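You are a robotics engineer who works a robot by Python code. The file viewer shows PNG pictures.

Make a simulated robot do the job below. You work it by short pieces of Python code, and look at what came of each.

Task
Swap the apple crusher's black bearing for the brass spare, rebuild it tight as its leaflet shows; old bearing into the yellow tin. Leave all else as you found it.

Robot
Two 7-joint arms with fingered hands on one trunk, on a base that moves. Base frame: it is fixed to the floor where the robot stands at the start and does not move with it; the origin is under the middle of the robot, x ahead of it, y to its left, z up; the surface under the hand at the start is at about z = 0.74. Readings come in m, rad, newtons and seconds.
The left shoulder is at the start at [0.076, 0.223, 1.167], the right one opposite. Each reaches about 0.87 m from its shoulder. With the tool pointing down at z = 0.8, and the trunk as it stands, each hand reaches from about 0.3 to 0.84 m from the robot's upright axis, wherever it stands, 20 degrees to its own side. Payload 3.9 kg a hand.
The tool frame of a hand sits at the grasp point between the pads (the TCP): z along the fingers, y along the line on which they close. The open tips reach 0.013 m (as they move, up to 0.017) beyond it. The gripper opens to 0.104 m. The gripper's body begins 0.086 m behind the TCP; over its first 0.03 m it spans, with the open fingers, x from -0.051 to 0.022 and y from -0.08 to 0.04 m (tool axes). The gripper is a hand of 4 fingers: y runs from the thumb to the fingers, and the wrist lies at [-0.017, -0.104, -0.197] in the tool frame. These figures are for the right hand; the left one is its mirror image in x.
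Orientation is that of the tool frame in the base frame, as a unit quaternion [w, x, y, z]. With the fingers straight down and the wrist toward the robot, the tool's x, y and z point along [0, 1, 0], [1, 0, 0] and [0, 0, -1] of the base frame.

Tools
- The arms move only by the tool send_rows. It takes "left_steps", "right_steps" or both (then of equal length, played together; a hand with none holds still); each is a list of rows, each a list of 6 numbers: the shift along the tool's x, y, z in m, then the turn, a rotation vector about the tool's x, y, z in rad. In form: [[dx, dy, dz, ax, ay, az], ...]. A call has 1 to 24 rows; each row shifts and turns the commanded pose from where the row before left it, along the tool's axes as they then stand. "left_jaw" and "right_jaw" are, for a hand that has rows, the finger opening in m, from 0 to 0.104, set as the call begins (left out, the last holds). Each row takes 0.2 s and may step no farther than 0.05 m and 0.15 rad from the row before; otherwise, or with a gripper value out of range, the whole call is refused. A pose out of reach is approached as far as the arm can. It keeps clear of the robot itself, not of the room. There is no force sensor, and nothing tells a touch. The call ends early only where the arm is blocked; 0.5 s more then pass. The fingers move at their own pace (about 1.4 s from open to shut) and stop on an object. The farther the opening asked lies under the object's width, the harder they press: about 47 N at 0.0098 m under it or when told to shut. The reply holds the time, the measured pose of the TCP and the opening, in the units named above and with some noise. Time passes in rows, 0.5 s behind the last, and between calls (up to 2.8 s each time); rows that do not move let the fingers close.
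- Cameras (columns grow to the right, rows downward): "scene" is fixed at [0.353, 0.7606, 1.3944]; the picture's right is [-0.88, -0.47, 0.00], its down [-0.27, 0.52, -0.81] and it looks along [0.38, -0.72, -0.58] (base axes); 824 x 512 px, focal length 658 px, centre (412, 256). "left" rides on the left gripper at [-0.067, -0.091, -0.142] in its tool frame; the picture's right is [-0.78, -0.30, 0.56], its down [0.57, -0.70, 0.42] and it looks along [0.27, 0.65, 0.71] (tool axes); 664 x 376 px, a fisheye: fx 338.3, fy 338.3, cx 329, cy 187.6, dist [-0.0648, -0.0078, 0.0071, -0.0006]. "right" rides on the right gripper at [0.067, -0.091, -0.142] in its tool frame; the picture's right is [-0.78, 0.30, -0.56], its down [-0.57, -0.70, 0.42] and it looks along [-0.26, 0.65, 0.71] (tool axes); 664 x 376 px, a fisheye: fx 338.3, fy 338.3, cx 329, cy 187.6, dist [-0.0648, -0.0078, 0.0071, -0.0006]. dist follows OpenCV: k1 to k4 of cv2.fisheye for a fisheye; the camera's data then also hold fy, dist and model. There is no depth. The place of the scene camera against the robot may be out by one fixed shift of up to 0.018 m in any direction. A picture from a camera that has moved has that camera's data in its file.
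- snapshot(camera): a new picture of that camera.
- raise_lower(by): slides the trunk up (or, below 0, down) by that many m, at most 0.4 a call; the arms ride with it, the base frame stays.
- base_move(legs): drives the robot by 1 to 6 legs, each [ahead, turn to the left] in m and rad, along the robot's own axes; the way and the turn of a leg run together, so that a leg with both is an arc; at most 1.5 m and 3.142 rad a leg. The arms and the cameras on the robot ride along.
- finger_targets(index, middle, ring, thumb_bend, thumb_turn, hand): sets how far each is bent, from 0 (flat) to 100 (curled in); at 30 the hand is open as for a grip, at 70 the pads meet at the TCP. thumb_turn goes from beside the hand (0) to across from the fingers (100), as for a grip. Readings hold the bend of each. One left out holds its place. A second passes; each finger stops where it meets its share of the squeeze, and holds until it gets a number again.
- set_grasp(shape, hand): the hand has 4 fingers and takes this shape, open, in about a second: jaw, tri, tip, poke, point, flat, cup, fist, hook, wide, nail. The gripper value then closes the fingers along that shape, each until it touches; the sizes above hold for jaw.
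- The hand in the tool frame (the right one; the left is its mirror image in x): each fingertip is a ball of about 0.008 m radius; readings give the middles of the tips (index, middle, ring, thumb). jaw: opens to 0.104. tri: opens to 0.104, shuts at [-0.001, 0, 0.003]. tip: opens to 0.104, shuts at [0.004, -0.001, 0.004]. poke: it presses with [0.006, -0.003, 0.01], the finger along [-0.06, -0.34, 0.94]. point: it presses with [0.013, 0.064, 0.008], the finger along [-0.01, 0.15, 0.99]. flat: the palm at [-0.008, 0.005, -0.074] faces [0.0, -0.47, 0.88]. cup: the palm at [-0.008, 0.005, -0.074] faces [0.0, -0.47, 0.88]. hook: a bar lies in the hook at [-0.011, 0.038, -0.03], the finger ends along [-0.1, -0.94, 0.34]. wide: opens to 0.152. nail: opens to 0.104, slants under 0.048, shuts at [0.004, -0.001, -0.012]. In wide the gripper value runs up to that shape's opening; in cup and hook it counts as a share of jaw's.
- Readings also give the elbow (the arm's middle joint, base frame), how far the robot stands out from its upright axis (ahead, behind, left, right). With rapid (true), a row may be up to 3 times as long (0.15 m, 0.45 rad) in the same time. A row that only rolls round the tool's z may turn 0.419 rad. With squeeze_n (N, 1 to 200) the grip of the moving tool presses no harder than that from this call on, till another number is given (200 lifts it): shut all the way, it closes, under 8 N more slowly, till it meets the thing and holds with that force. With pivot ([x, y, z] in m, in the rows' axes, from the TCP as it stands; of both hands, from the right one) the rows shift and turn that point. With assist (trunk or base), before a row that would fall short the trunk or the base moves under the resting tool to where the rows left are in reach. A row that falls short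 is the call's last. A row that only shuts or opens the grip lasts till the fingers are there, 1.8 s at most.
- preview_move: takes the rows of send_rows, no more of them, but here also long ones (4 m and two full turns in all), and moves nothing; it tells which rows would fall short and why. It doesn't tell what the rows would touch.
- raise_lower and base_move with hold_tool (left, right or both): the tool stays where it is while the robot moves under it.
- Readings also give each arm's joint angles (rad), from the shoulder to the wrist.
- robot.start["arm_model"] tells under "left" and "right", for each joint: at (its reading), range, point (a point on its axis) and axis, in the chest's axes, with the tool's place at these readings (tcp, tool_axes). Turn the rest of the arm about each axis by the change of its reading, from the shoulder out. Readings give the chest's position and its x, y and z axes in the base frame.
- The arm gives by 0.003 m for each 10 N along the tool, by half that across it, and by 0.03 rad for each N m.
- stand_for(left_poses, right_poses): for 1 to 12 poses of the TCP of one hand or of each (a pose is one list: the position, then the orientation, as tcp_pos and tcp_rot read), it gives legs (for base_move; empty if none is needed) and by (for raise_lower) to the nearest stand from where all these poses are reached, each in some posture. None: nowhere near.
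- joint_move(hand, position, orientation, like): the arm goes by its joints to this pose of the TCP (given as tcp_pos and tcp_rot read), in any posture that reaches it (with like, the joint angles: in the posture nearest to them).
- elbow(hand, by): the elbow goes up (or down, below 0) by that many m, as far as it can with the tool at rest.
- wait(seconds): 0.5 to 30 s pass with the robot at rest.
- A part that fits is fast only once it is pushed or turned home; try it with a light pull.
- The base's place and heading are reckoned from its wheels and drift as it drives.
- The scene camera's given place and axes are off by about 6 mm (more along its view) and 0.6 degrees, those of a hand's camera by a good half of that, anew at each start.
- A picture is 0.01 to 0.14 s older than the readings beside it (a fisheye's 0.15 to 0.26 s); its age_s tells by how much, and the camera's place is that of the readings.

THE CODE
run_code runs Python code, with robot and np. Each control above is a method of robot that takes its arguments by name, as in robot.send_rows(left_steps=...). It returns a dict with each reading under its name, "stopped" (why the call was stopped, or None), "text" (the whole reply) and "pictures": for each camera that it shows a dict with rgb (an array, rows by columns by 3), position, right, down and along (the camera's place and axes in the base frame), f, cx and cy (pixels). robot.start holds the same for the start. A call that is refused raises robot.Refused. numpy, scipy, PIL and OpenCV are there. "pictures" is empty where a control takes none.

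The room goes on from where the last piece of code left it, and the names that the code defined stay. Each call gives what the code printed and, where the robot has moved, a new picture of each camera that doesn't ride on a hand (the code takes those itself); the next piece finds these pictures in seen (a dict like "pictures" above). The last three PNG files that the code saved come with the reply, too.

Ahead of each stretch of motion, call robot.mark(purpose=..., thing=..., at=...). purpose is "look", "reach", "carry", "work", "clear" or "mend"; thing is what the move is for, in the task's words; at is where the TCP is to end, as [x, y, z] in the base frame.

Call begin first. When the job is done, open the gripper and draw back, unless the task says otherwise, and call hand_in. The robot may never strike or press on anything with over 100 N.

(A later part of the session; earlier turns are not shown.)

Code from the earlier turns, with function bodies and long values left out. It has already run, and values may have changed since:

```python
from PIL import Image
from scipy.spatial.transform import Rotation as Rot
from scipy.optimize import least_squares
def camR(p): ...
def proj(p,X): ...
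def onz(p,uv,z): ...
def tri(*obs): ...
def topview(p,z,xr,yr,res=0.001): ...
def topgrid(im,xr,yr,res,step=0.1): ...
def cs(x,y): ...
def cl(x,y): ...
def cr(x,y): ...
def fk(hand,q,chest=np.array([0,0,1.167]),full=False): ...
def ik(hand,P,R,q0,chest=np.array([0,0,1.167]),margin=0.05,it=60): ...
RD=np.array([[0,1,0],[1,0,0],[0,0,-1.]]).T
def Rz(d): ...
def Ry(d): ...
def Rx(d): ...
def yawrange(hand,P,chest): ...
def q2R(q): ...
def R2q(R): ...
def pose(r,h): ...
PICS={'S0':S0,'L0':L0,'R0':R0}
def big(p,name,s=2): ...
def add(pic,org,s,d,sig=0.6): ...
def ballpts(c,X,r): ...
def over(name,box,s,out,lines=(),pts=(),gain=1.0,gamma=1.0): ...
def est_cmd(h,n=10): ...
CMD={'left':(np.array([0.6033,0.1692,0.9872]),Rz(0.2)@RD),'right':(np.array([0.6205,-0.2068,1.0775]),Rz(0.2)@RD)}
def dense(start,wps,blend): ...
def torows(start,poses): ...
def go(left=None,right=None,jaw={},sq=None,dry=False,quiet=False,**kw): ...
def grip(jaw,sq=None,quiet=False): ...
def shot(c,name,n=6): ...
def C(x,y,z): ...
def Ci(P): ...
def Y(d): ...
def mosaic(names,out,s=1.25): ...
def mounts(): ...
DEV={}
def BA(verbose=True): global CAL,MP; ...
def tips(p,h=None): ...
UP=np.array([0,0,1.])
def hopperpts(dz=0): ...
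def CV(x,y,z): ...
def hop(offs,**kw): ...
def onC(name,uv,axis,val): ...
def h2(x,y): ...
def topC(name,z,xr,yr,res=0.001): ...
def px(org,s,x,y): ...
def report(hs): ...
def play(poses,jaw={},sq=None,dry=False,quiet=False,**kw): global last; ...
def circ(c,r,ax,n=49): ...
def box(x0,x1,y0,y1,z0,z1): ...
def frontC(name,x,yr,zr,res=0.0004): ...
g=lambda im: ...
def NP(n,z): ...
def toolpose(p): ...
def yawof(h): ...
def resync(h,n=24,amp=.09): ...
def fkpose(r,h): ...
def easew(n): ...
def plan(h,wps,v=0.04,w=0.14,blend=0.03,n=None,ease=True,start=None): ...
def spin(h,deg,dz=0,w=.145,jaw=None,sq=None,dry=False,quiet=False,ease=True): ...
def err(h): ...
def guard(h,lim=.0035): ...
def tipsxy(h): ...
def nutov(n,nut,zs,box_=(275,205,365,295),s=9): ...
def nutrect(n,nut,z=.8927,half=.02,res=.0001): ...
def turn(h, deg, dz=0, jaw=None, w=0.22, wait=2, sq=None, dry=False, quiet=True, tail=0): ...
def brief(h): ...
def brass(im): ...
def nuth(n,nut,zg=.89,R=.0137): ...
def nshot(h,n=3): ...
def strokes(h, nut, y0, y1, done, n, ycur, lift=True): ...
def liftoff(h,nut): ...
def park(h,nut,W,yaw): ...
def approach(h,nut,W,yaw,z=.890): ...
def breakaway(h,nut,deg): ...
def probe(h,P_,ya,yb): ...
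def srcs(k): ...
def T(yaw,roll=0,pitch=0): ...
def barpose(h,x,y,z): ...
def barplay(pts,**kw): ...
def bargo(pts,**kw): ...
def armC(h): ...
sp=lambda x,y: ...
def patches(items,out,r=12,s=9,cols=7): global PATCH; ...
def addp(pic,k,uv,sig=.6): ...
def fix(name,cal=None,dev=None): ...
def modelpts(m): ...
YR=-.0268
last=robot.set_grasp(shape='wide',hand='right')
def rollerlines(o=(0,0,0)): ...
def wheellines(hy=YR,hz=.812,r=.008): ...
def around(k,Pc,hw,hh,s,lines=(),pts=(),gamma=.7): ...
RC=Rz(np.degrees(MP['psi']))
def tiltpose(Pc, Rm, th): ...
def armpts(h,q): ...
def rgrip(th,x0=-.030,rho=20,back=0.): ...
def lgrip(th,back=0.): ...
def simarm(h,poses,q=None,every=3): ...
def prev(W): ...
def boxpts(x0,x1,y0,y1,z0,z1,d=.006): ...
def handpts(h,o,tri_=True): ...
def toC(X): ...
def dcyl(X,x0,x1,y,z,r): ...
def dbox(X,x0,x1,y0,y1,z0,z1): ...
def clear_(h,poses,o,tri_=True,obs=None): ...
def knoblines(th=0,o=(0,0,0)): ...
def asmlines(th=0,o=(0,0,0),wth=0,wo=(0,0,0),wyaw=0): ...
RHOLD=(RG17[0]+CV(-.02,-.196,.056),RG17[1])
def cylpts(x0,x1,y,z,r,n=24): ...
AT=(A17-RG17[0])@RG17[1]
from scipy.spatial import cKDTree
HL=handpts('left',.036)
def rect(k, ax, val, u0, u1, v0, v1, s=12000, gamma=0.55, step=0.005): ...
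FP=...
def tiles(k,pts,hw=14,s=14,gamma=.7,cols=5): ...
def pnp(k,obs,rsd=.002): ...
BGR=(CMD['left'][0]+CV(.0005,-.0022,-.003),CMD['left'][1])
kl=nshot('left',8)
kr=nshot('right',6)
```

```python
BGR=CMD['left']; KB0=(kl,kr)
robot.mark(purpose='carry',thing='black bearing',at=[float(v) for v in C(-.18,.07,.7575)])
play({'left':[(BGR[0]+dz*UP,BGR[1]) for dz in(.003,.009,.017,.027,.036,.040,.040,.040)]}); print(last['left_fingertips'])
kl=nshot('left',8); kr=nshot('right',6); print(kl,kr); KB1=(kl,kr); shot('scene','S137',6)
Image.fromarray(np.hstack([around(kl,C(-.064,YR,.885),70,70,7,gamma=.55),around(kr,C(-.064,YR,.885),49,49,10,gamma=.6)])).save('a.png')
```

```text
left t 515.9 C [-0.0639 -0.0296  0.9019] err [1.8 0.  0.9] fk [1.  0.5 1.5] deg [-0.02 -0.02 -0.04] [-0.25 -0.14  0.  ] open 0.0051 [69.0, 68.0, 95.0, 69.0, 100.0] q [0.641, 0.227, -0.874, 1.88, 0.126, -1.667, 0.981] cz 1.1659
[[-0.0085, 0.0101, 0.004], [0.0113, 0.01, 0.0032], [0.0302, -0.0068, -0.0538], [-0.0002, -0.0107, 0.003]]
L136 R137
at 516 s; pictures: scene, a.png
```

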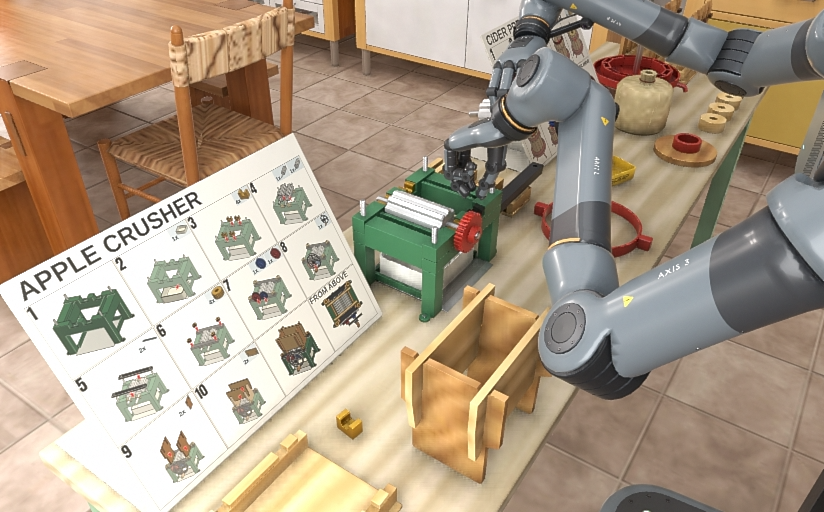

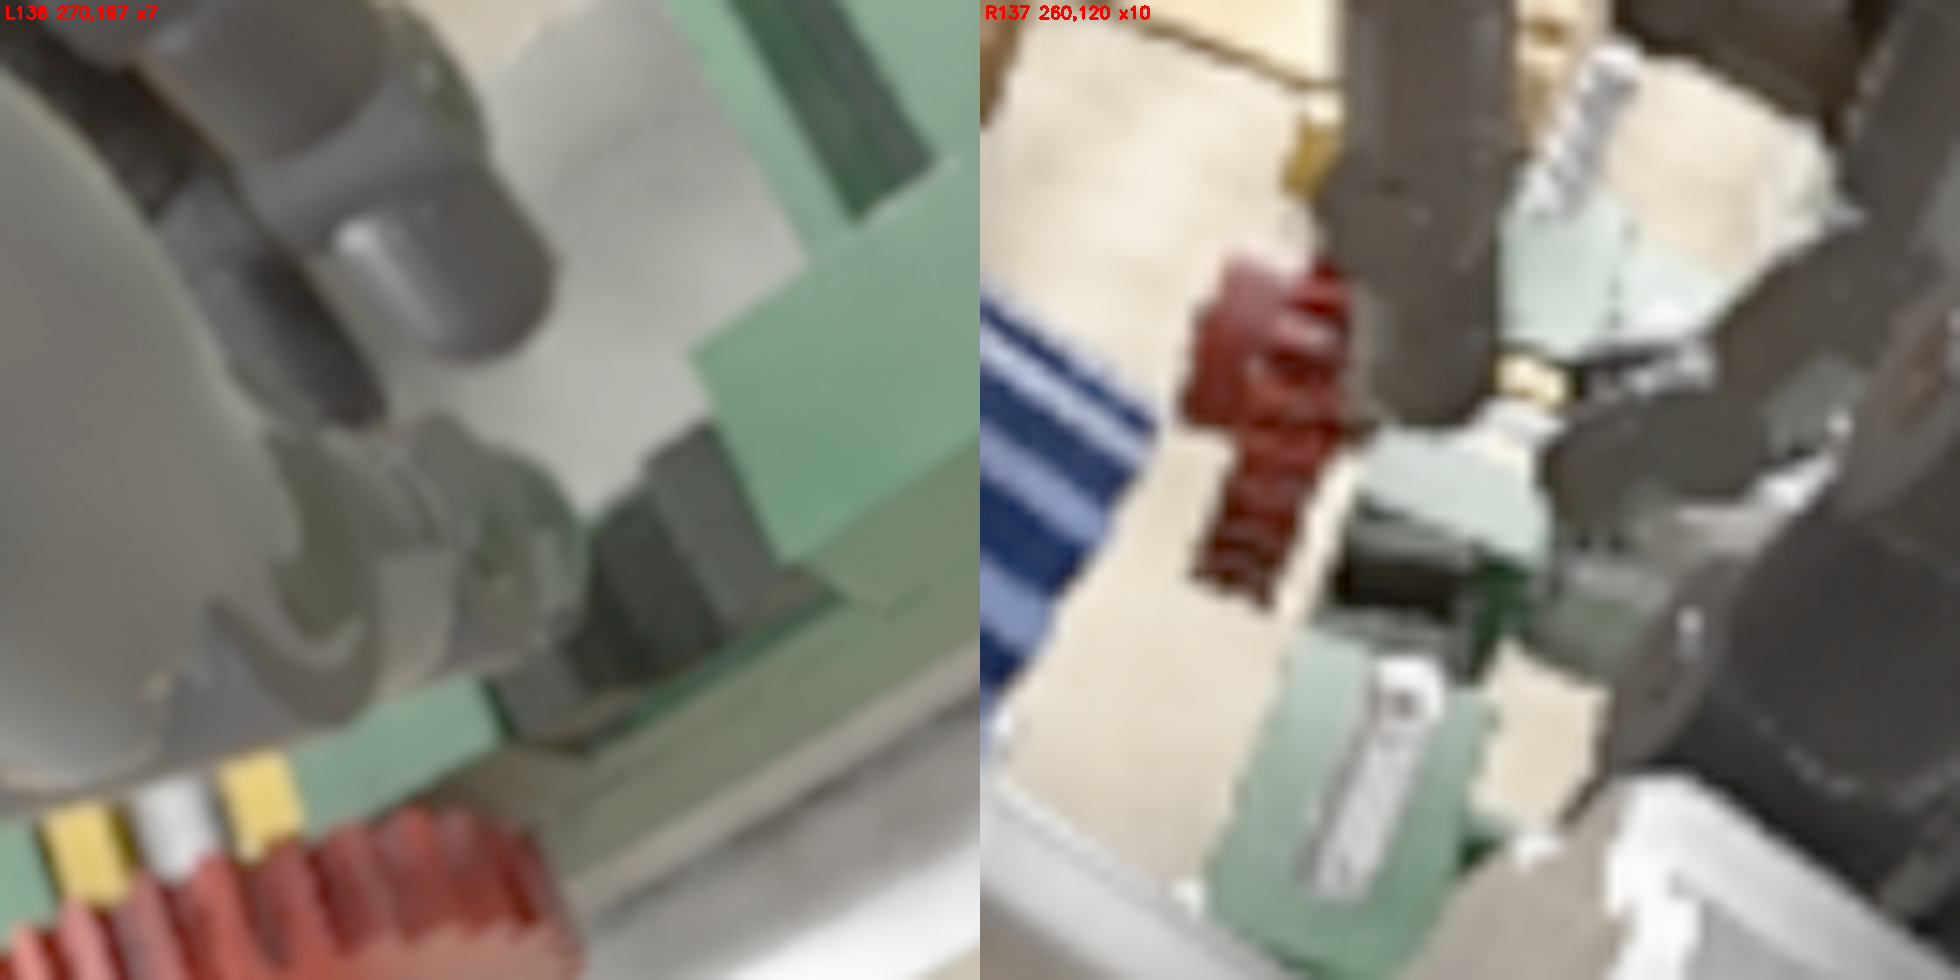

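```python
ims=[rect('L136',2,.8697,-.0518,-.0018,-.085,-.04),rect('L131',2,.8697,-.0518,-.0018,-.085,-.04),rect('R137',2,.8697,-.0518,-.0018,-.085,-.04),
     rect('L136',0,-.076,-.0518,-.0018,.84,.885),rect('R137',1,-.0114,-.085,-.035,.84,.885),rect('R133',1,-.0114,-.085,-.035,.84,.885)]
Image.fromarray(np.vstack([np.hstack([i[:539,:599] for i in ims[:3]]),np.hstack([i[:539,:599] for i in ims[3:]])])).save('a.png')
Image.fromarray(np.hstack([around('L136',C(-.064,YR,.86),40,40,12,gamma=.45),around('R137',C(-.064,YR,.865),20,20,24,gamma=.45)])).save('b.png')
Image.fromarray(np.hstack([around(k,C(-.064,YR,.87),25,25,16,gamma=.6) for k in('S131','S137')])).save('c.png')
```

```text
at 516 s; pictures: a.png, b.png, c.png
```

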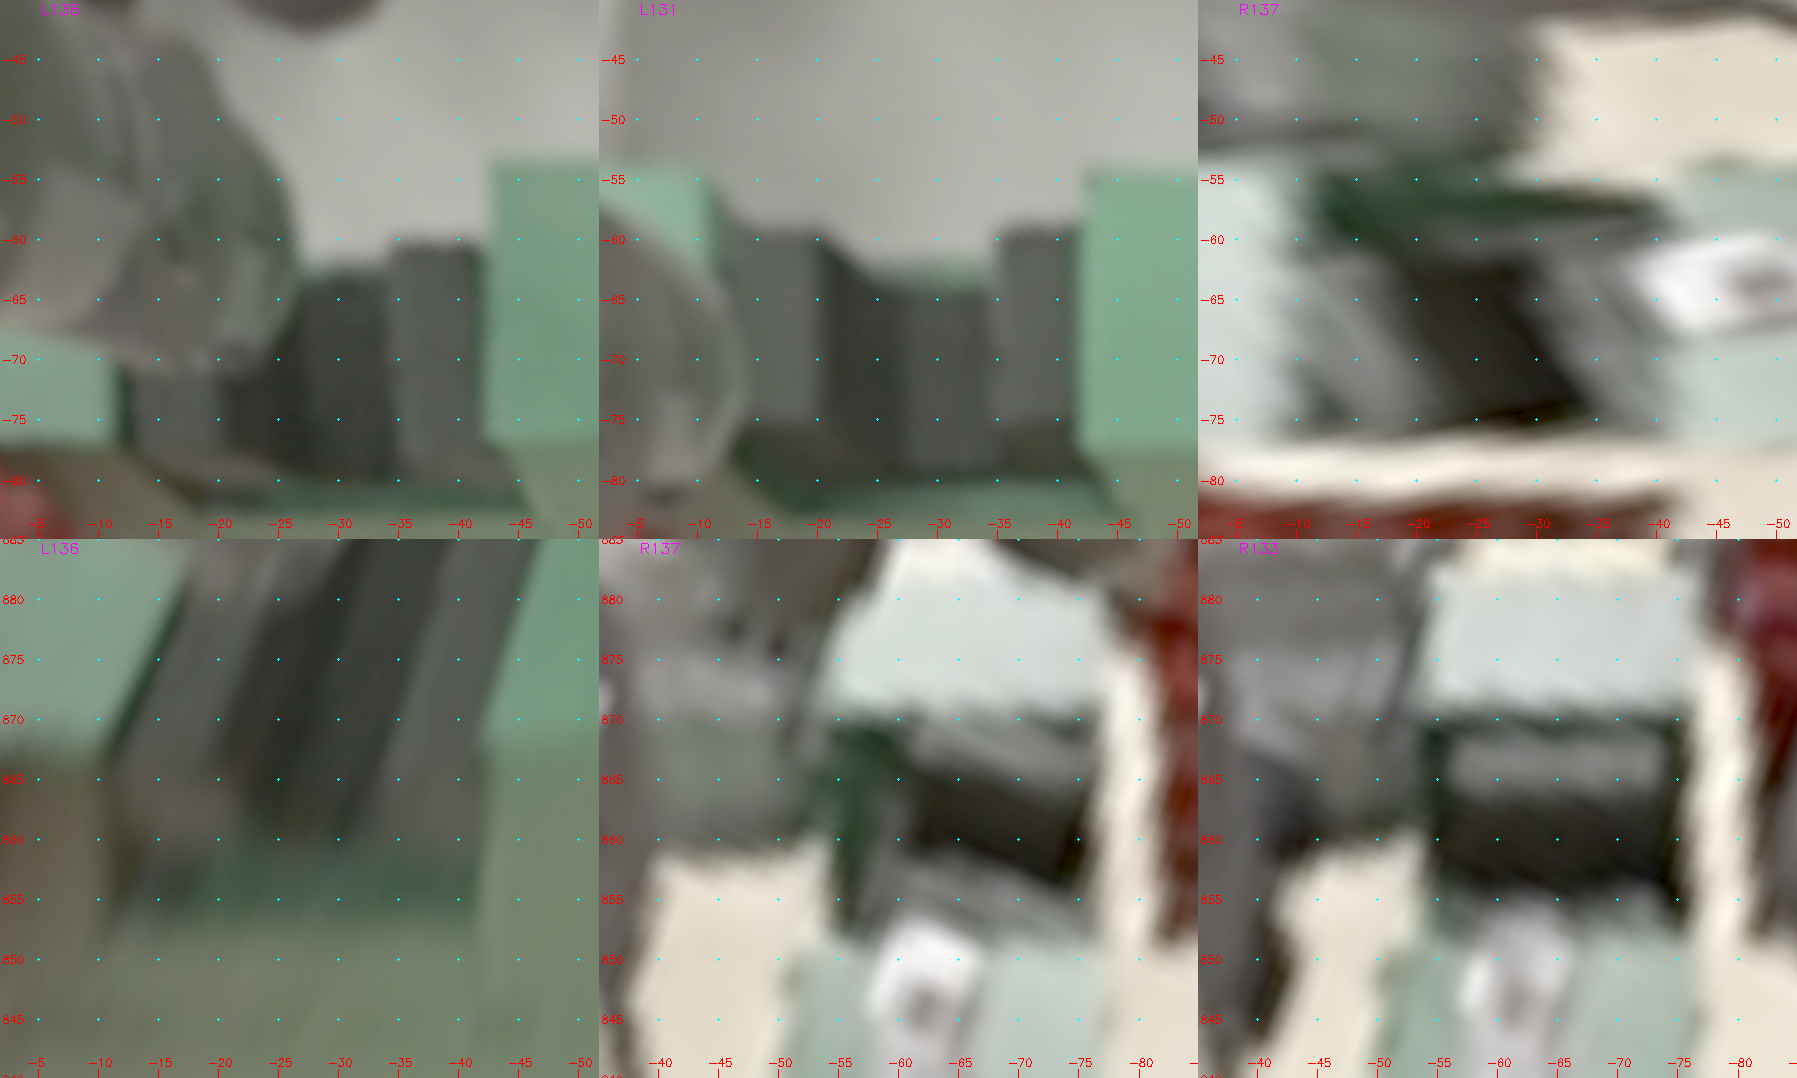

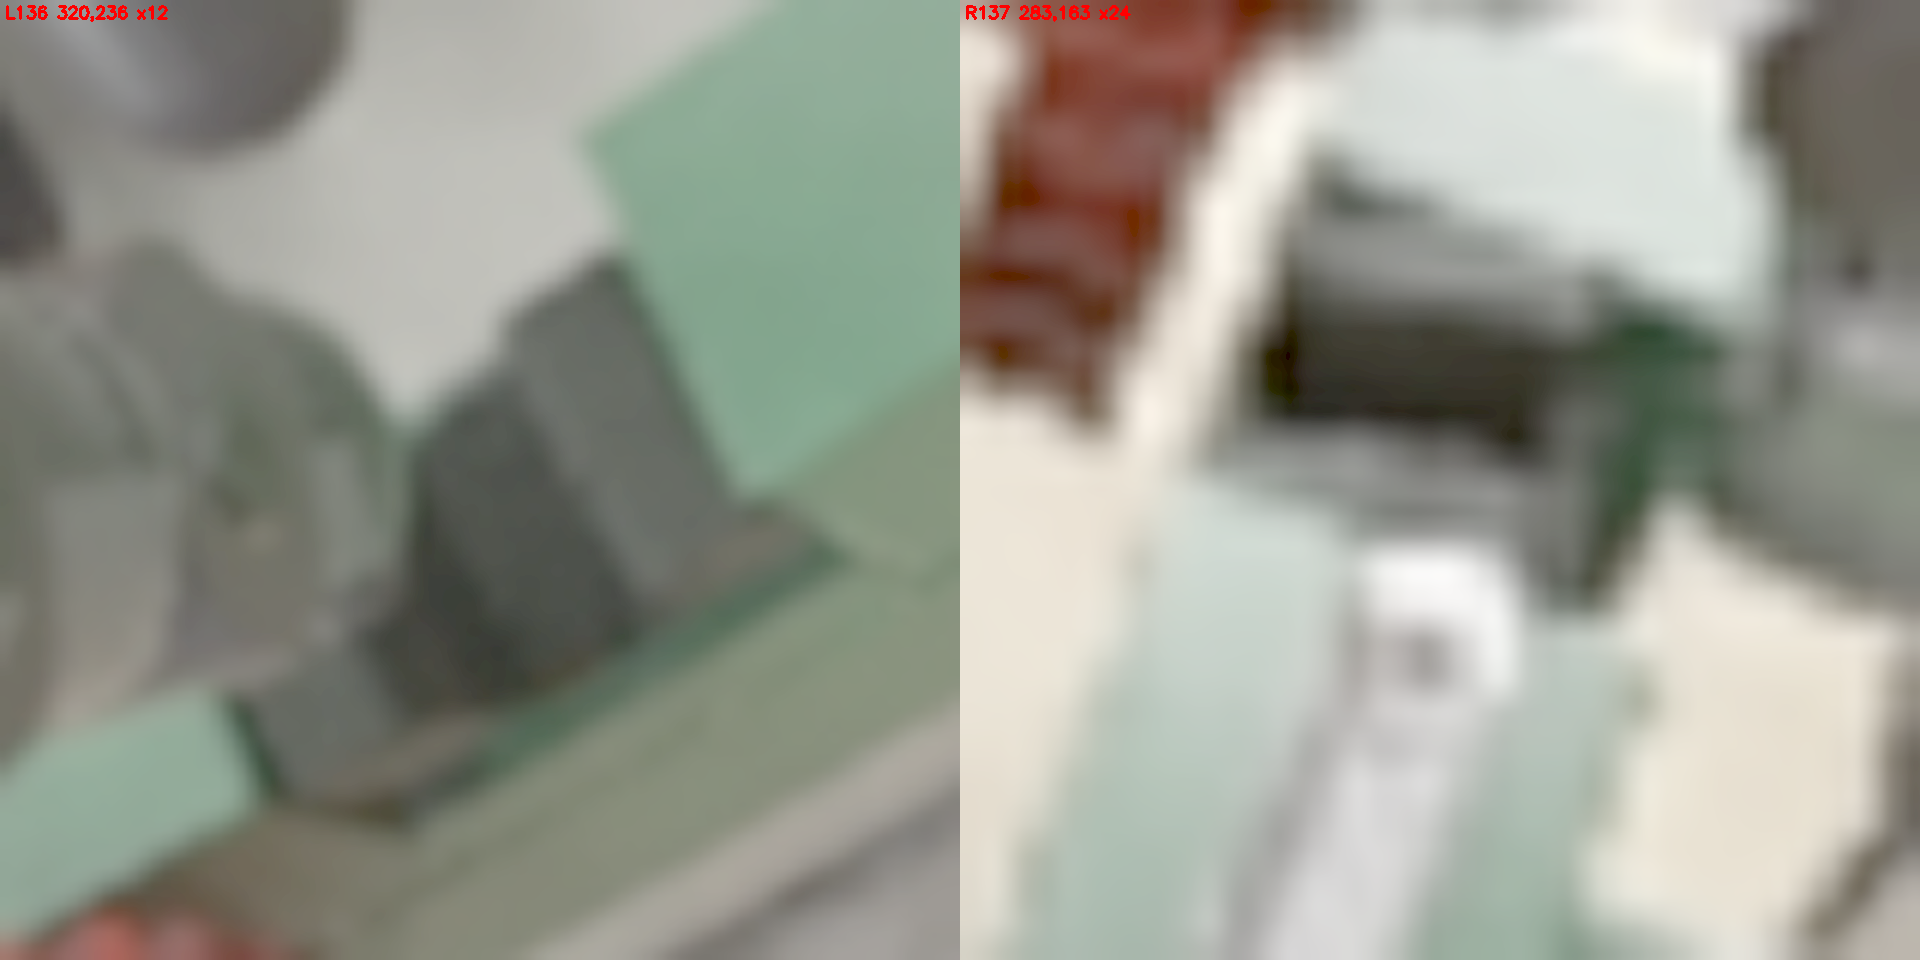

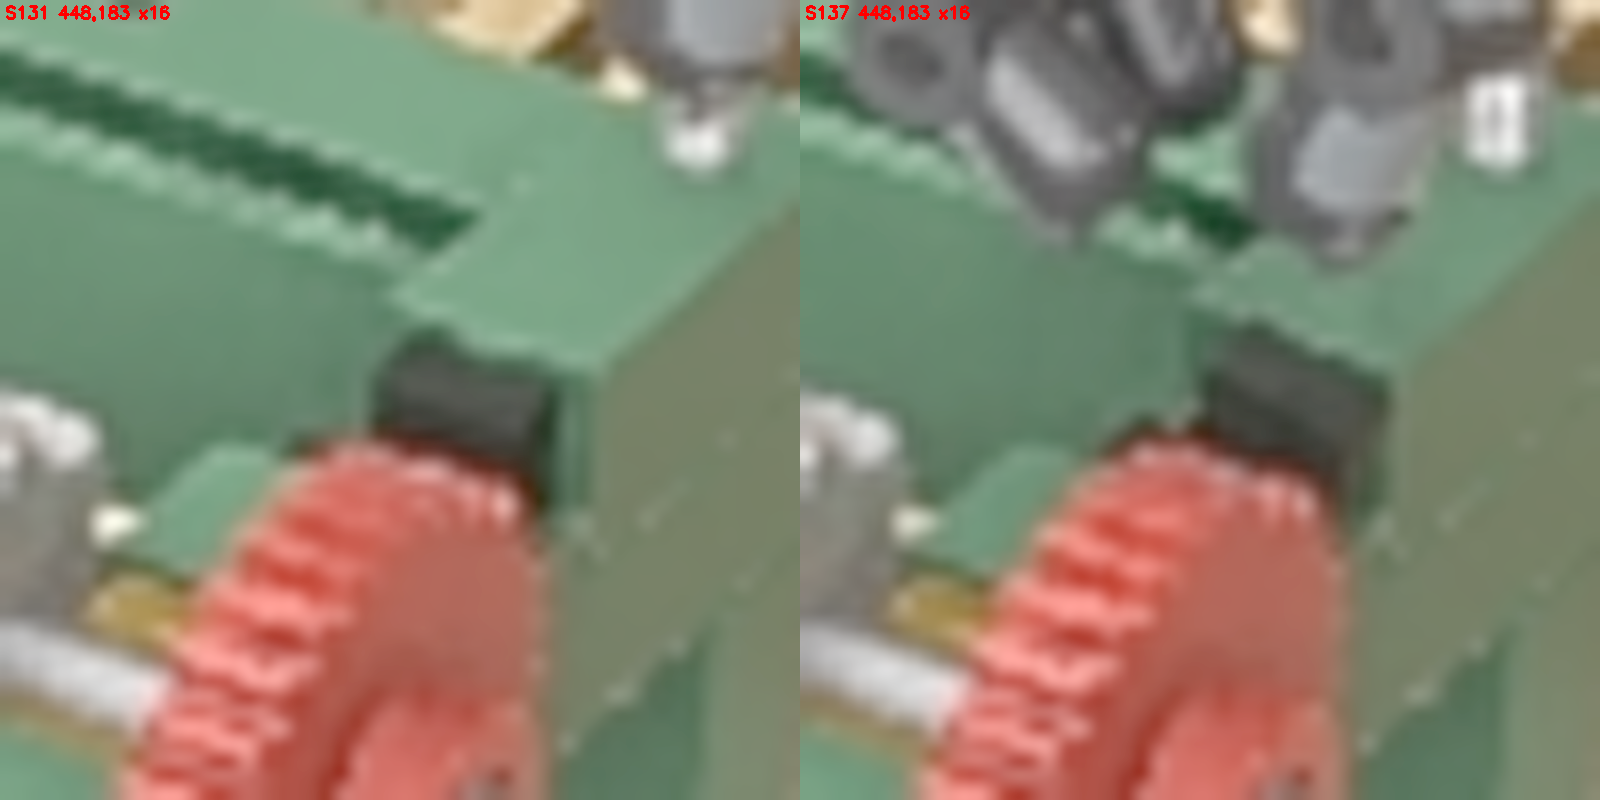

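```python
robot.mark(purpose='mend',thing='black bearing',at=[float(v) for v in C(-.066,-.035,.866)])
last=robot.set_grasp(shape='tip',hand='left'); print(last['text'])
resync('left')
# what the tips do as the opening narrows (preview only)
for o in(.04,.02,.013):
    try:
        r=robot.preview_move(left_steps=[[0]*6],left_jaw=o); print(o,r['text'][:400])
    except Exception as e: print(e)
```

```text
time_s: 516.8
left_tcp_pos: [0.6587, -0.0569, 0.9028]
left_tcp_rot: [0.0, 0.751, 0.66, 0.0]
left_opening: 0.0906
left_shape: tip
left_bend: [32.0, 92.0, 95.0, 36.0, 97.0]
left_fingertips: [[-0.012, 0.0576, 0.0034], [0.0119, -0.0028, -0.045], [0.0302, -0.0068, -0.0538], [-0.0016, -0.0591, 0.0013]]
left_joint angles: [0.641, 0.227, -0.874, 1.88, 0.126, -1.667, 0.981]
left_elbow: [0.3938, 0.2428, 0.945]
right_tcp_pos: [0.6557, -0.2535, 0.9476]
right_tcp_rot: [-0.14, 0.066, 0.972, 0.177]
right_opening: 0.0331
right_shape: wide
right_bend: [54.0, 54.0, 54.0, 60.0, 100.0]
right_fingertips: [[0.0088, 0.0285, 0.0047], [-0.011, 0.0282, 0.0038], [-0.0312, 0.0287, 0.0003], [0.0, -0.0288, 0.0026]]
right_joint angles: [0.534, 0.915, -0.147, 1.497, 2.0, -1.679, -0.878]
right_elbow: [0.3523, -0.4346, 1.0328]
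trunk travel left (down, up): [-0.619, 0.321]
robot x, y, heading: [0.1278, 0.0014, 0.001]
stands out: [0.625, 0.235, 0.312, 0.51]
chest position: [0.1275, 0.0005, 1.1659]
chest axes: [[1.0, -0.0022, -0.0011], [0.0022, 1.0, 0.0006], [0.0011, -0.0006, 1.0]]
resync left 24 [0.  0.3 0.7] [-0.01 -0.    0.06] res 0.0002
0.04 every row is in reach
left fingertips at the last pose, as now bent (base frame): [[0.713, -0.076, 0.899], [0.656, -0.046, 0.947], [0.654, -0.026, 0.956], [0.598, -0.049, 0.901]]
0.02 every row is in reach
left fingertips at the last pose, as now bent (base frame): [[0.713, -0.076, 0.899], [0.656, -0.046, 0.947], [0.654, -0.026, 0.956], [0.598, -0.049, 0.901]]
0.013 every row is in reach
left fingertips at the last pose, as now bent (base frame): [[0.713, -0.076, 0.899], [0.656, -0.046, 0.947], [0.654, -0.026, 0.956], [0.598, -0.049, 0.901]]
at 518 s; pictures: scene
```

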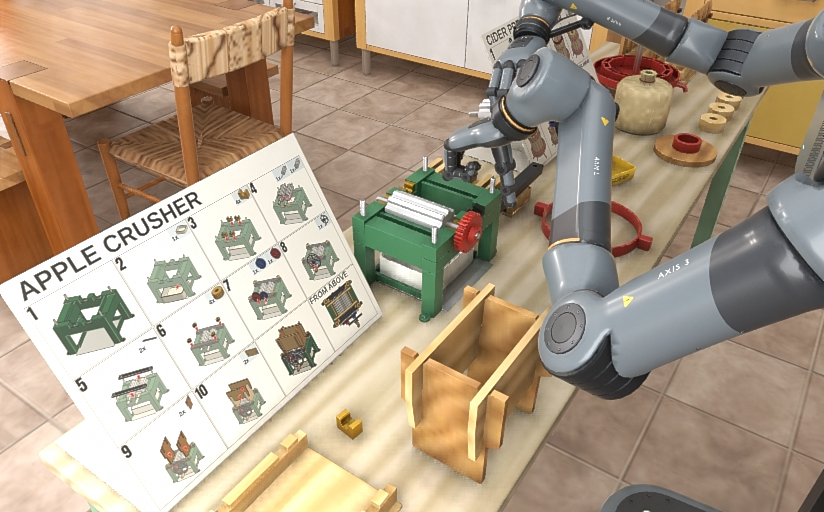

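```python
SK=15.4; PC0=np.array([-.004,-.0005,.003])
def pinch(Pc,yaw=0,pitch=0,up=0.,roll=0):
    R_=RC@Rz(yaw)@Ry(pitch)@Rx(roll)@Ry(-4)@Rz(SK)@RD
    return C(*Pc)-R_@PC0+up*(RC@Rz(yaw)@Ry(pitch)@UP),R_
BP=(-.067,-.0348,.8639)
XA=RHOLD[0]+AT@RHOLD[1].T
for u in(.025,0):
    a=pinch(BP,0,-12,u); print(Ci(a[0]).round(4),'to held roller',cKDTree(a[0]+HL@a[1].T).query(XA)[0].min().round(3))
pl_=plan('left',[pinch(BP,0,-12,.024)],v=.012); pl_+=[pl_[-1]]*2
r=prev({'left':pl_+[pinch(BP,0,-12)]}); assert 'every row' in r['text']
play({'left':pl_},jaw={'left':.036}); print(last['left_fingertips'])
def tipsC(h):
    P_,R_=fkpose(last,h); return [P_+R_@np.array(t) for t in last[h+'_fingertips']]
kl=nshot('left',8); kr=nshot('right',6); print(kl,kr,[Ci(t).round(4) for t in tipsC('left')])
Image.fromarray(np.hstack([around(kl,C(-.064,YR,.875),70,70,7,(),tipsC('left')+[C(*FP['a']),C(*FP['b'])],gamma=.55),around(kr,C(-.064,YR,.875),49,49,10,(),tipsC('left'),gamma=.6)])).save('a.png')
```

```text
[-0.0736 -0.0308  0.8911] to held roller 0.039
[-0.0684 -0.0308  0.8666] to held roller 0.031
7 ['every row is in reach']
left t 521.7 C [-0.0734 -0.0308  0.8901] err [-0.9  0.7  0. ] fk [-1.6 -0.8  1. ] deg [ 0.09 -0.12  0.15] [ 0.   -0.11  0.04] open 0.0359 [58.0, 93.0, 95.0, 55.0, 100.0] q [0.546, 0.223, -1.063, 1.88, -0.309, -1.663, 1.361] cz 1.1658
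[[-0.0093, 0.0226, 0.0039], [0.0113, -0.0023, -0.046], [0.0302, -0.0068, -0.0538], [-0.0005, -0.027, 0.0038]]
L138 R139 [array([-0.0505, -0.0347,  0.8941]), array([-0.0927, -0.0215,  0.9338]), array([-0.1039, -0.0044,  0.9387]), array([-0.0987, -0.0394,  0.8802])]
at 522 s; pictures: scene, a.png
```

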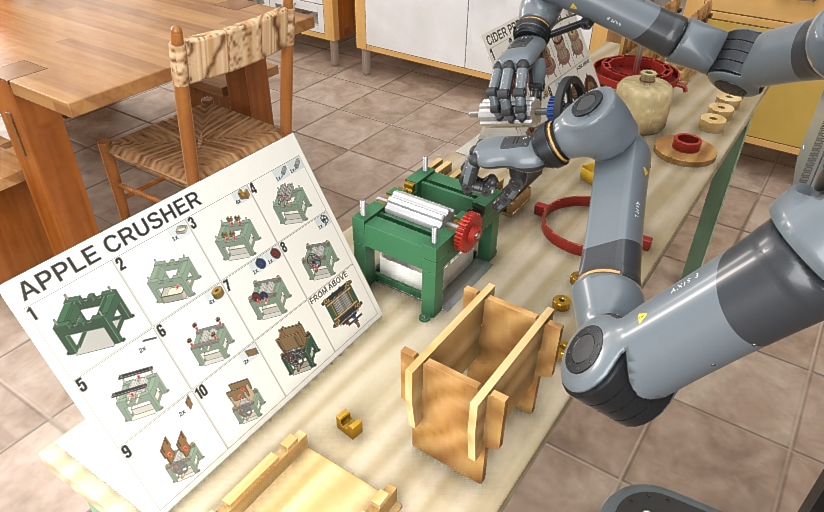

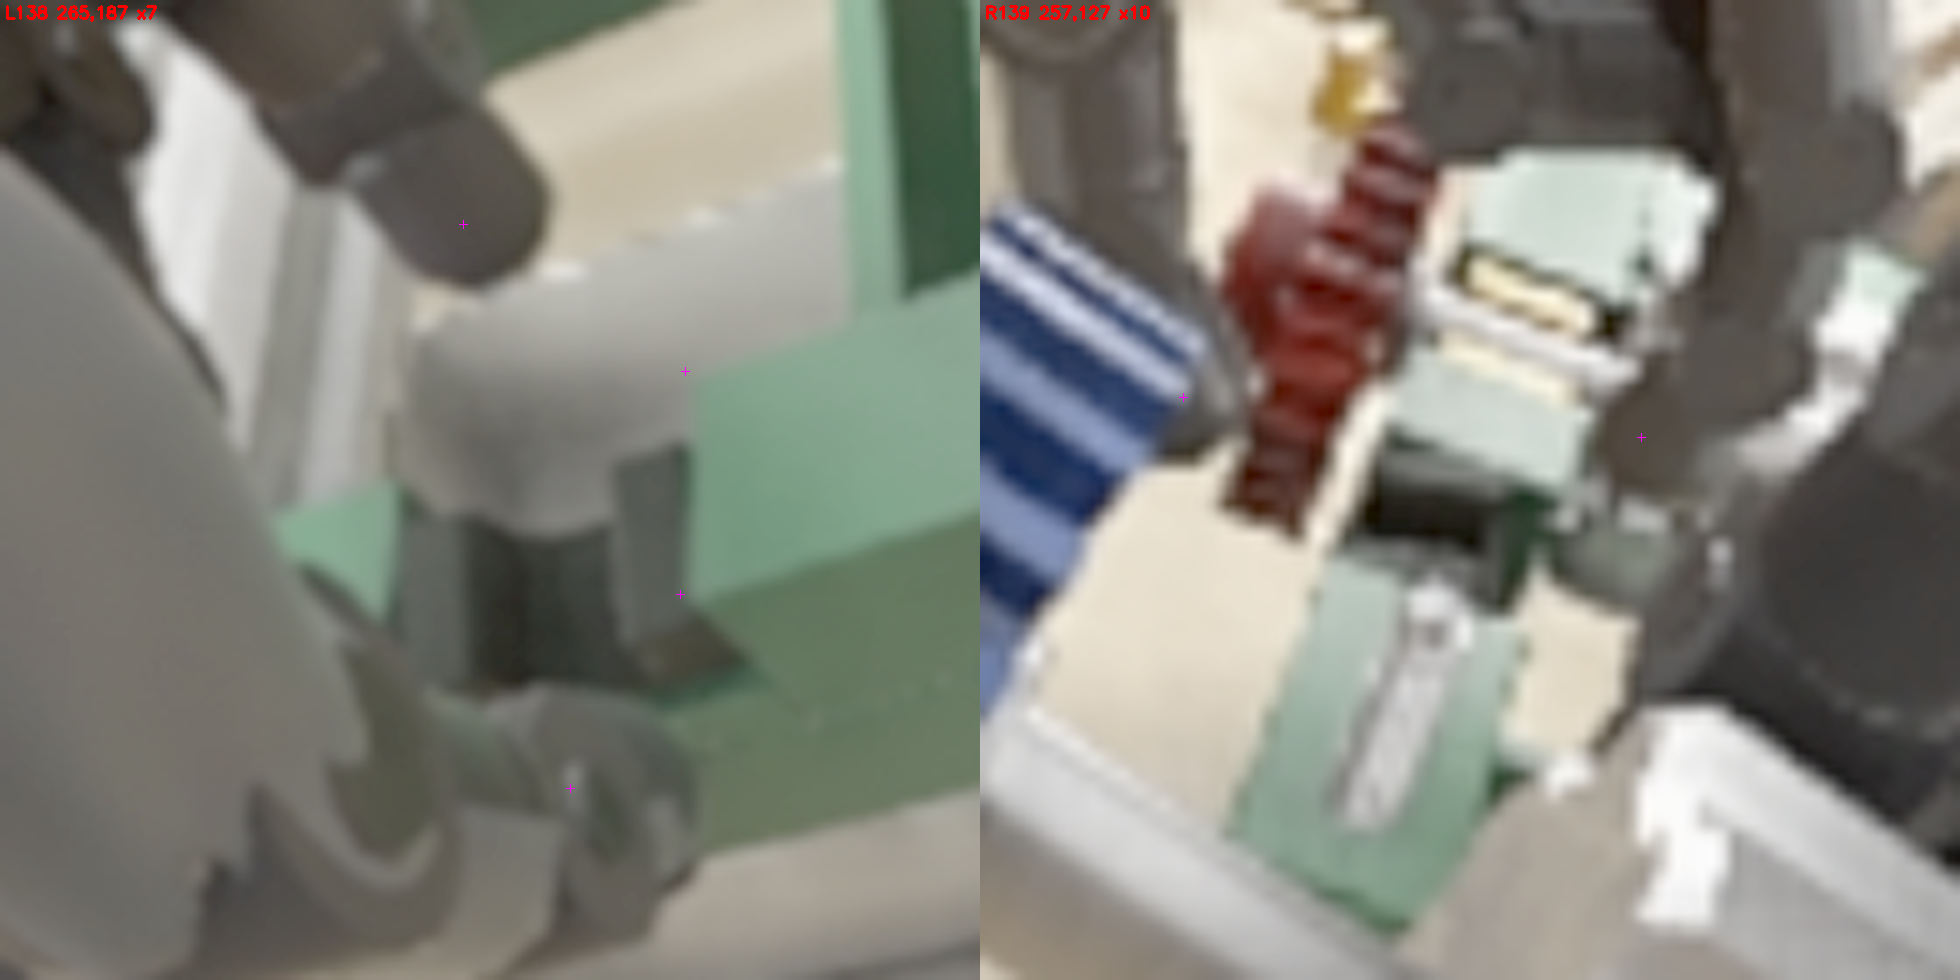

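```python
PC0=np.array([-.0043,-.0015,.0033])
pl_=plan('left',[pinch(BP,0,-12)],v=.012); pl_+=[pl_[-1]]
play({'left':pl_}); guard('left'); print([Ci(t).round(4) for t in tipsC('left')])
grip({'left':.004},sq=20); print(last['left_fingertips'])
kl=nshot('left',8); kr=nshot('right',6); print(kl,kr,[Ci(t).round(4) for t in tipsC('left')])
Image.fromarray(np.hstack([around(kl,C(-.064,YR,.865),55,55,9,(),tipsC('left')+[C(*FP['a']),C(*FP['b'])],gamma=.55),around(kr,C(-.064,YR,.865),33,33,15,(),tipsC('left'),gamma=.6)])).save('a.png')
```

```text
left t 522.8 C [-0.0676 -0.0303  0.8672] err [-0.2 -0.2 -1.7] fk [-1.8 -0.8 -0.9] deg [0.09 0.05 0.06] [ 0.07 -0.06  0.02] open 0.036 [56.0, 93.0, 95.0, 56.0, 100.0] q [0.525, 0.23, -1.079, 1.826, -0.325, -1.6, 1.391] cz 1.1658
[array([-0.0424, -0.0324,  0.8695]), array([-0.0869, -0.0211,  0.9076]), array([-0.0983, -0.004 ,  0.914 ]), array([-0.0932, -0.0389,  0.8554])]
left t 524.7 C [-0.0676 -0.0303  0.8672] err [ 0.4 -0.1 -1.3] fk [-1.1  0.   0.1] deg [-0.   -0.04  0.14] [ 0.04 -0.06  0.33] open 0.0095 [66.0, 97.0, 99.0, 65.0, 100.0] q [0.525, 0.229, -1.077, 1.824, -0.326, -1.602, 1.393] cz 1.1667
[[-0.0077, 0.0124, 0.0041], [0.0116, -0.0025, -0.0521], [0.0307, -0.006, -0.0598], [0.0013, -0.0139, 0.0022]]
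L140 R141 [array([-0.0541, -0.0344,  0.8671]), array([-0.0885, -0.02  ,  0.9158]), array([-0.0988, -0.0026,  0.9209]), array([-0.0813, -0.0329,  0.8613])]
at 525 s; pictures: scene, a.png
```

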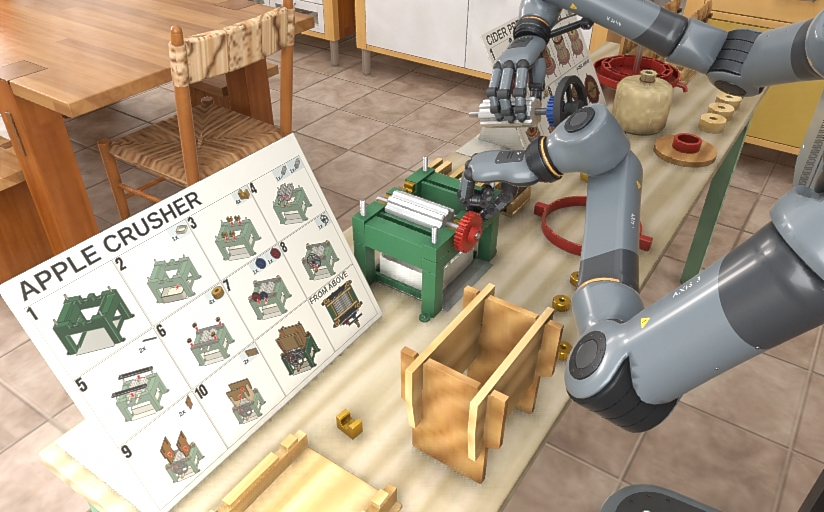

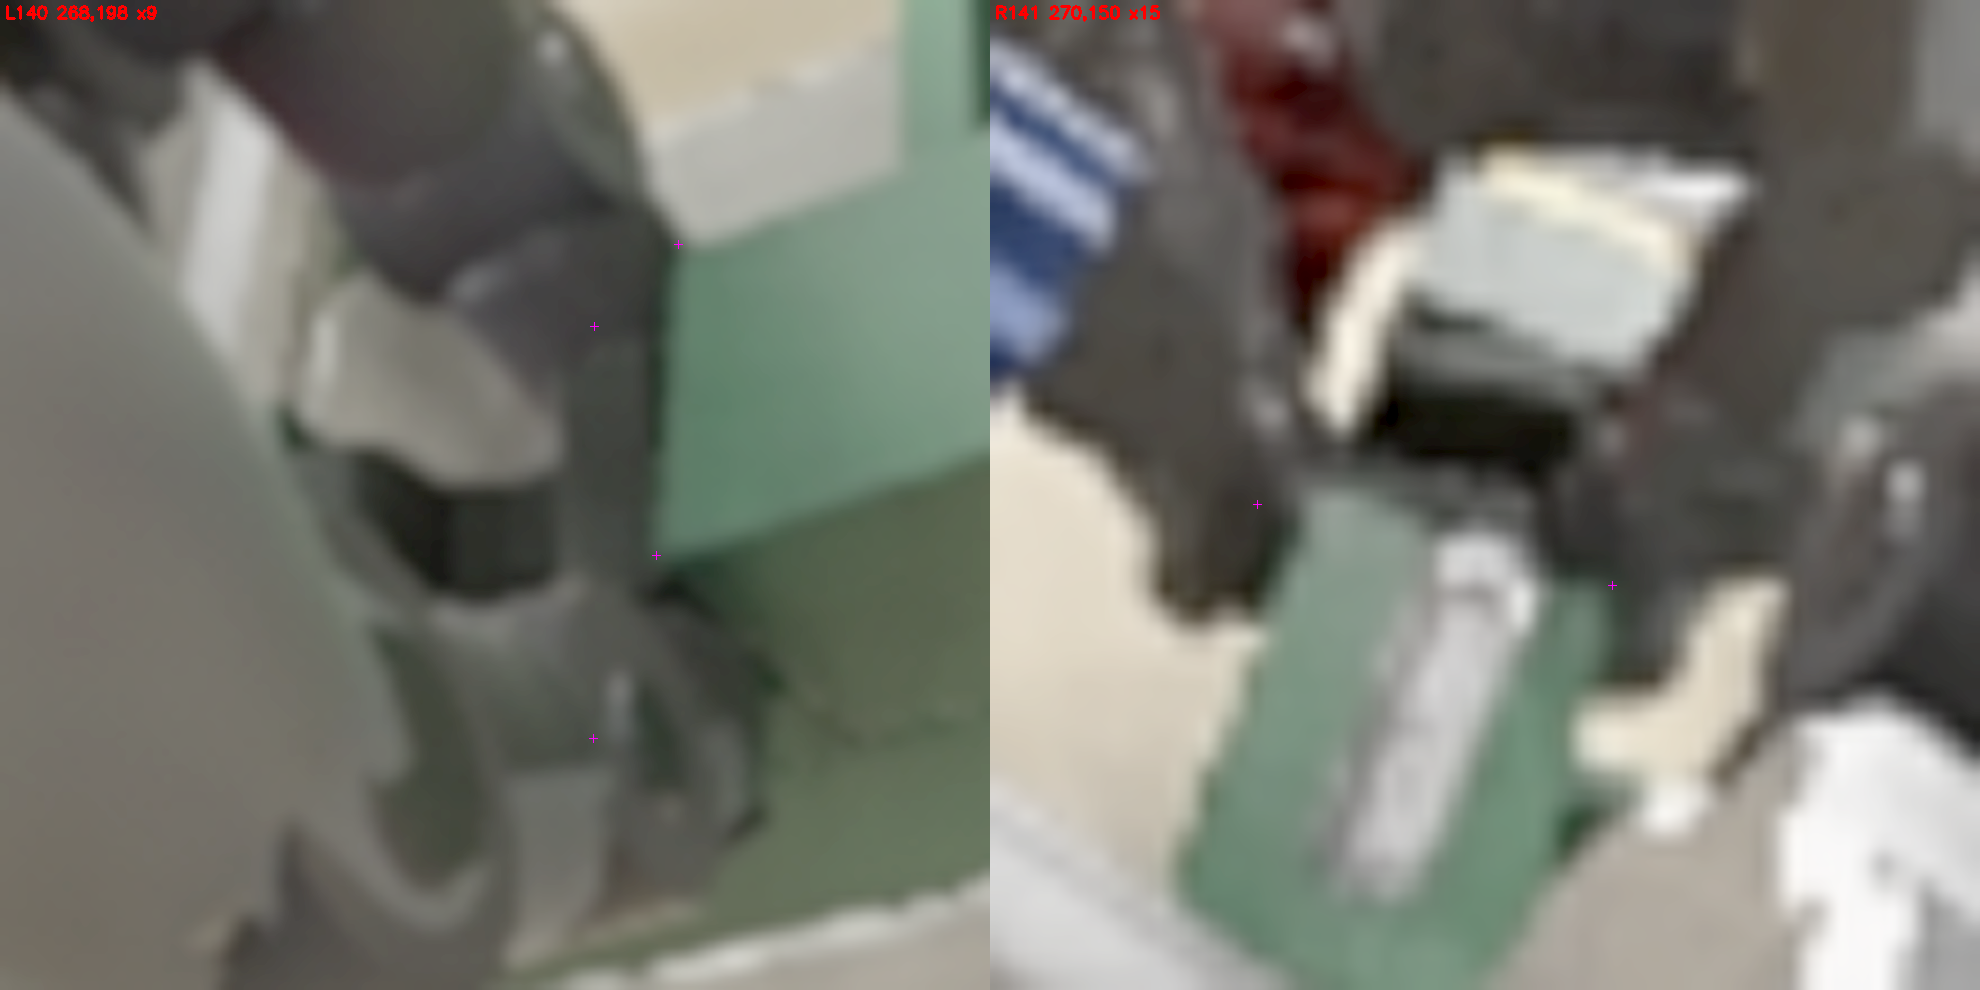

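```python
kl0,kr0=kl,kr
play({'left':[pinch(BP,0,-12,u) for u in(.0015,.004,.007,.010,.010,.010)]}); print(last['left_fingertips'])
kl=nshot('left',8); kr=nshot('right',6); print(kl,kr,[Ci(t).round(4) for t in tipsC('left')])
Image.fromarray(np.hstack([over(kl,(268,198,378,308),9,None,gamma=.55),over(kr,(270,145,336,211),15,None,gamma=.6)])).save('a.png')
```

```text
left t 526.4 C [-0.0697 -0.0303  0.8769] err [ 0.1 -0.9  0.4] fk [-0.3 -0.3  0.6] deg [ 0.01 -0.03  0.05] [ 0.05 -0.18  0.07] open 0.0098 [67.0, 100.0, 100.0, 65.0, 100.0] q [0.543, 0.236, -1.077, 1.848, -0.309, -1.625, 1.388] cz 1.1669
[[-0.0077, 0.0106, 0.0038], [0.0105, -0.003, -0.0574], [0.0292, -0.0051, -0.0641], [0.0019, -0.0139, 0.0022]]
L142 R143 [array([-0.0571, -0.0352,  0.8773]), array([-0.0915, -0.0214,  0.9311]), array([-0.1001, -0.0039,  0.9356]), array([-0.0827, -0.0325,  0.8716])]
at 526 s; pictures: scene, a.png
```

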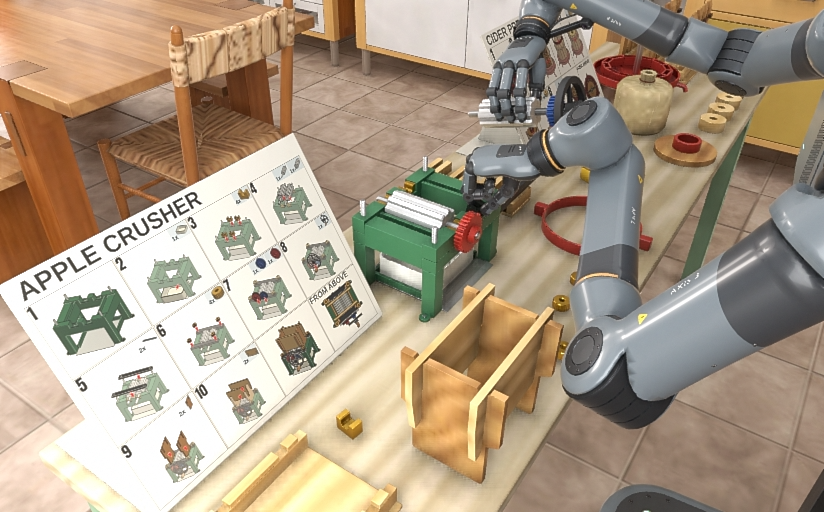

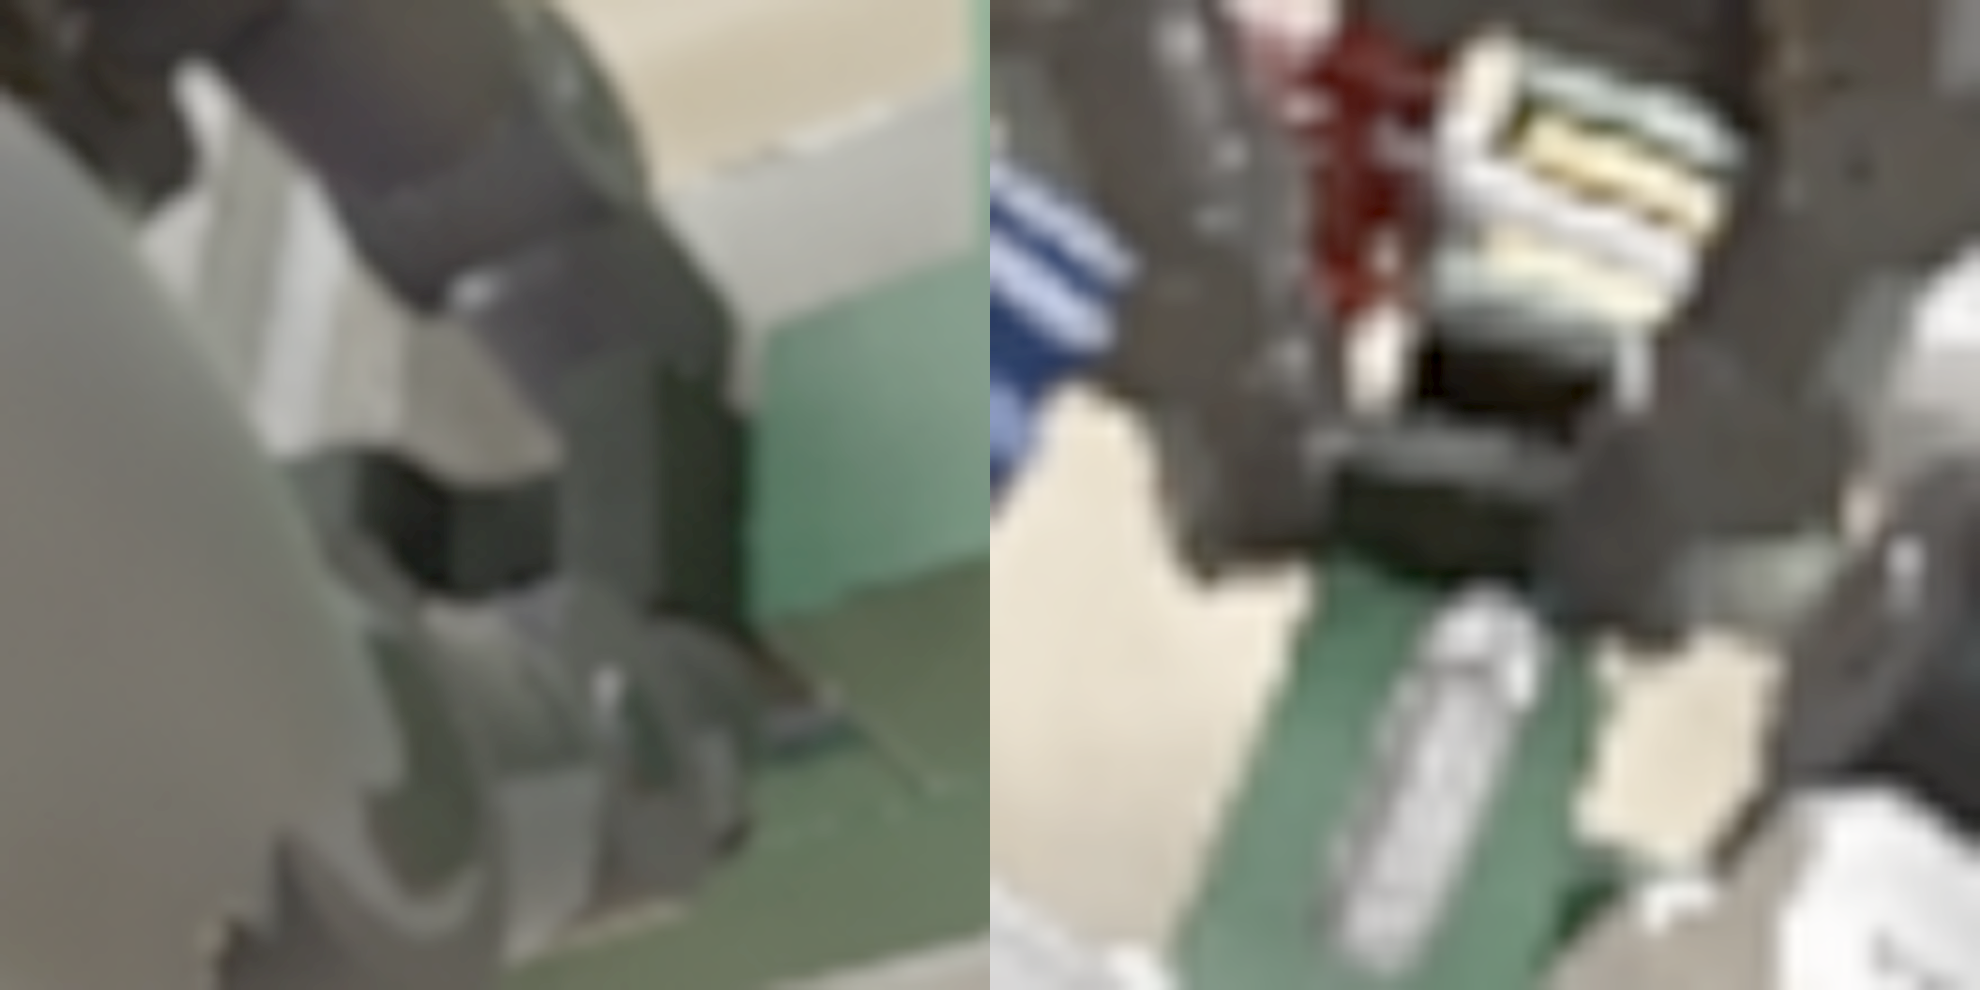

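```python
BSPOT=(-.175,.066)
robot.mark(purpose='carry',thing='black bearing',at=[float(v) for v in C(*BSPOT,.76)])
pl_=plan('left',[pinch(BP,0,-12,.034),pinch((-.112,-.0348,.905),0,0)],v=.018,blend=.012); pl_+=[pl_[-1]]*2
XA=RHOLD[0]+AT@RHOLD[1].T; print(min(cKDTree(a[0]+HL@a[1].T).query(XA)[0].min() for a in pl_))
r=prev({'left':pl_}); assert 'every row' in r['text']
play({'left':pl_}); print(last['left_fingertips'])
kl=nshot('left',8); kr=nshot('right',6); shot('scene','S145',8); print(kl,kr,[Ci(t).round(4) for t in tipsC('left')])
def bearlines(c,yaw=0,h=.020,pitch=0,roll=0):   # c: middle of the top face
    M=Rz(yaw)@Ry(pitch)@Rx(roll); prof=[(-.015,0),(-.007,0),(-.007,-.008),(-.004,-.011),(.004,-.011),(.007,-.008),(.007,0),(.015,0),(.015,-h),(-.015,-h),(-.015,0)]
    L=[[C(*(np.array(c)+M@np.array([x,y,z]))) for y,z in prof] for x in(-.0085,.0085)]
    return L+[[a,b] for a,b in zip(L[0],L[1]) ][0:10:1]
bl=bearlines((-.112,-.0348+.0084,.909))
Image.fromarray(np.hstack([around(kl,C(-.112,YR,.9),55,55,9,bl,gamma=.55),around('S145',C(-.112,YR,.9),33,33,15,bl,gamma=.7)])).save('a.png')
over(kr,(100,60,400,260),4,'b.png',bl,gamma=.7)
```

```text
0.03636781696991885
7 ['every row is in reach']
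left t 528.3 C [-0.1119 -0.0303  0.9083] err [-0.  -0.8  1.6] fk [0.5 0.4 2.4] deg [ 0.34 -0.17  0.14] [ 0.15 -0.34  0.11] open 0.0106 [67.0, 100.0, 100.0, 64.0, 100.0] q [0.55, 0.145, -0.979, 1.96, -0.159, -1.885, 1.237] cz 1.1669
[[-0.0077, 0.0106, 0.0038], [0.0111, -0.0018, -0.0567], [0.0292, -0.0051, -0.0641], [0.0013, -0.0138, 0.0028]]
L144 R145 [array([-0.099 , -0.0344,  0.9078]), array([-0.1205, -0.0198,  0.9669]), array([-0.129 , -0.0032,  0.9738]), array([-0.1249, -0.0322,  0.9069])]
at 528 s; pictures: scene, a.png, b.png
```

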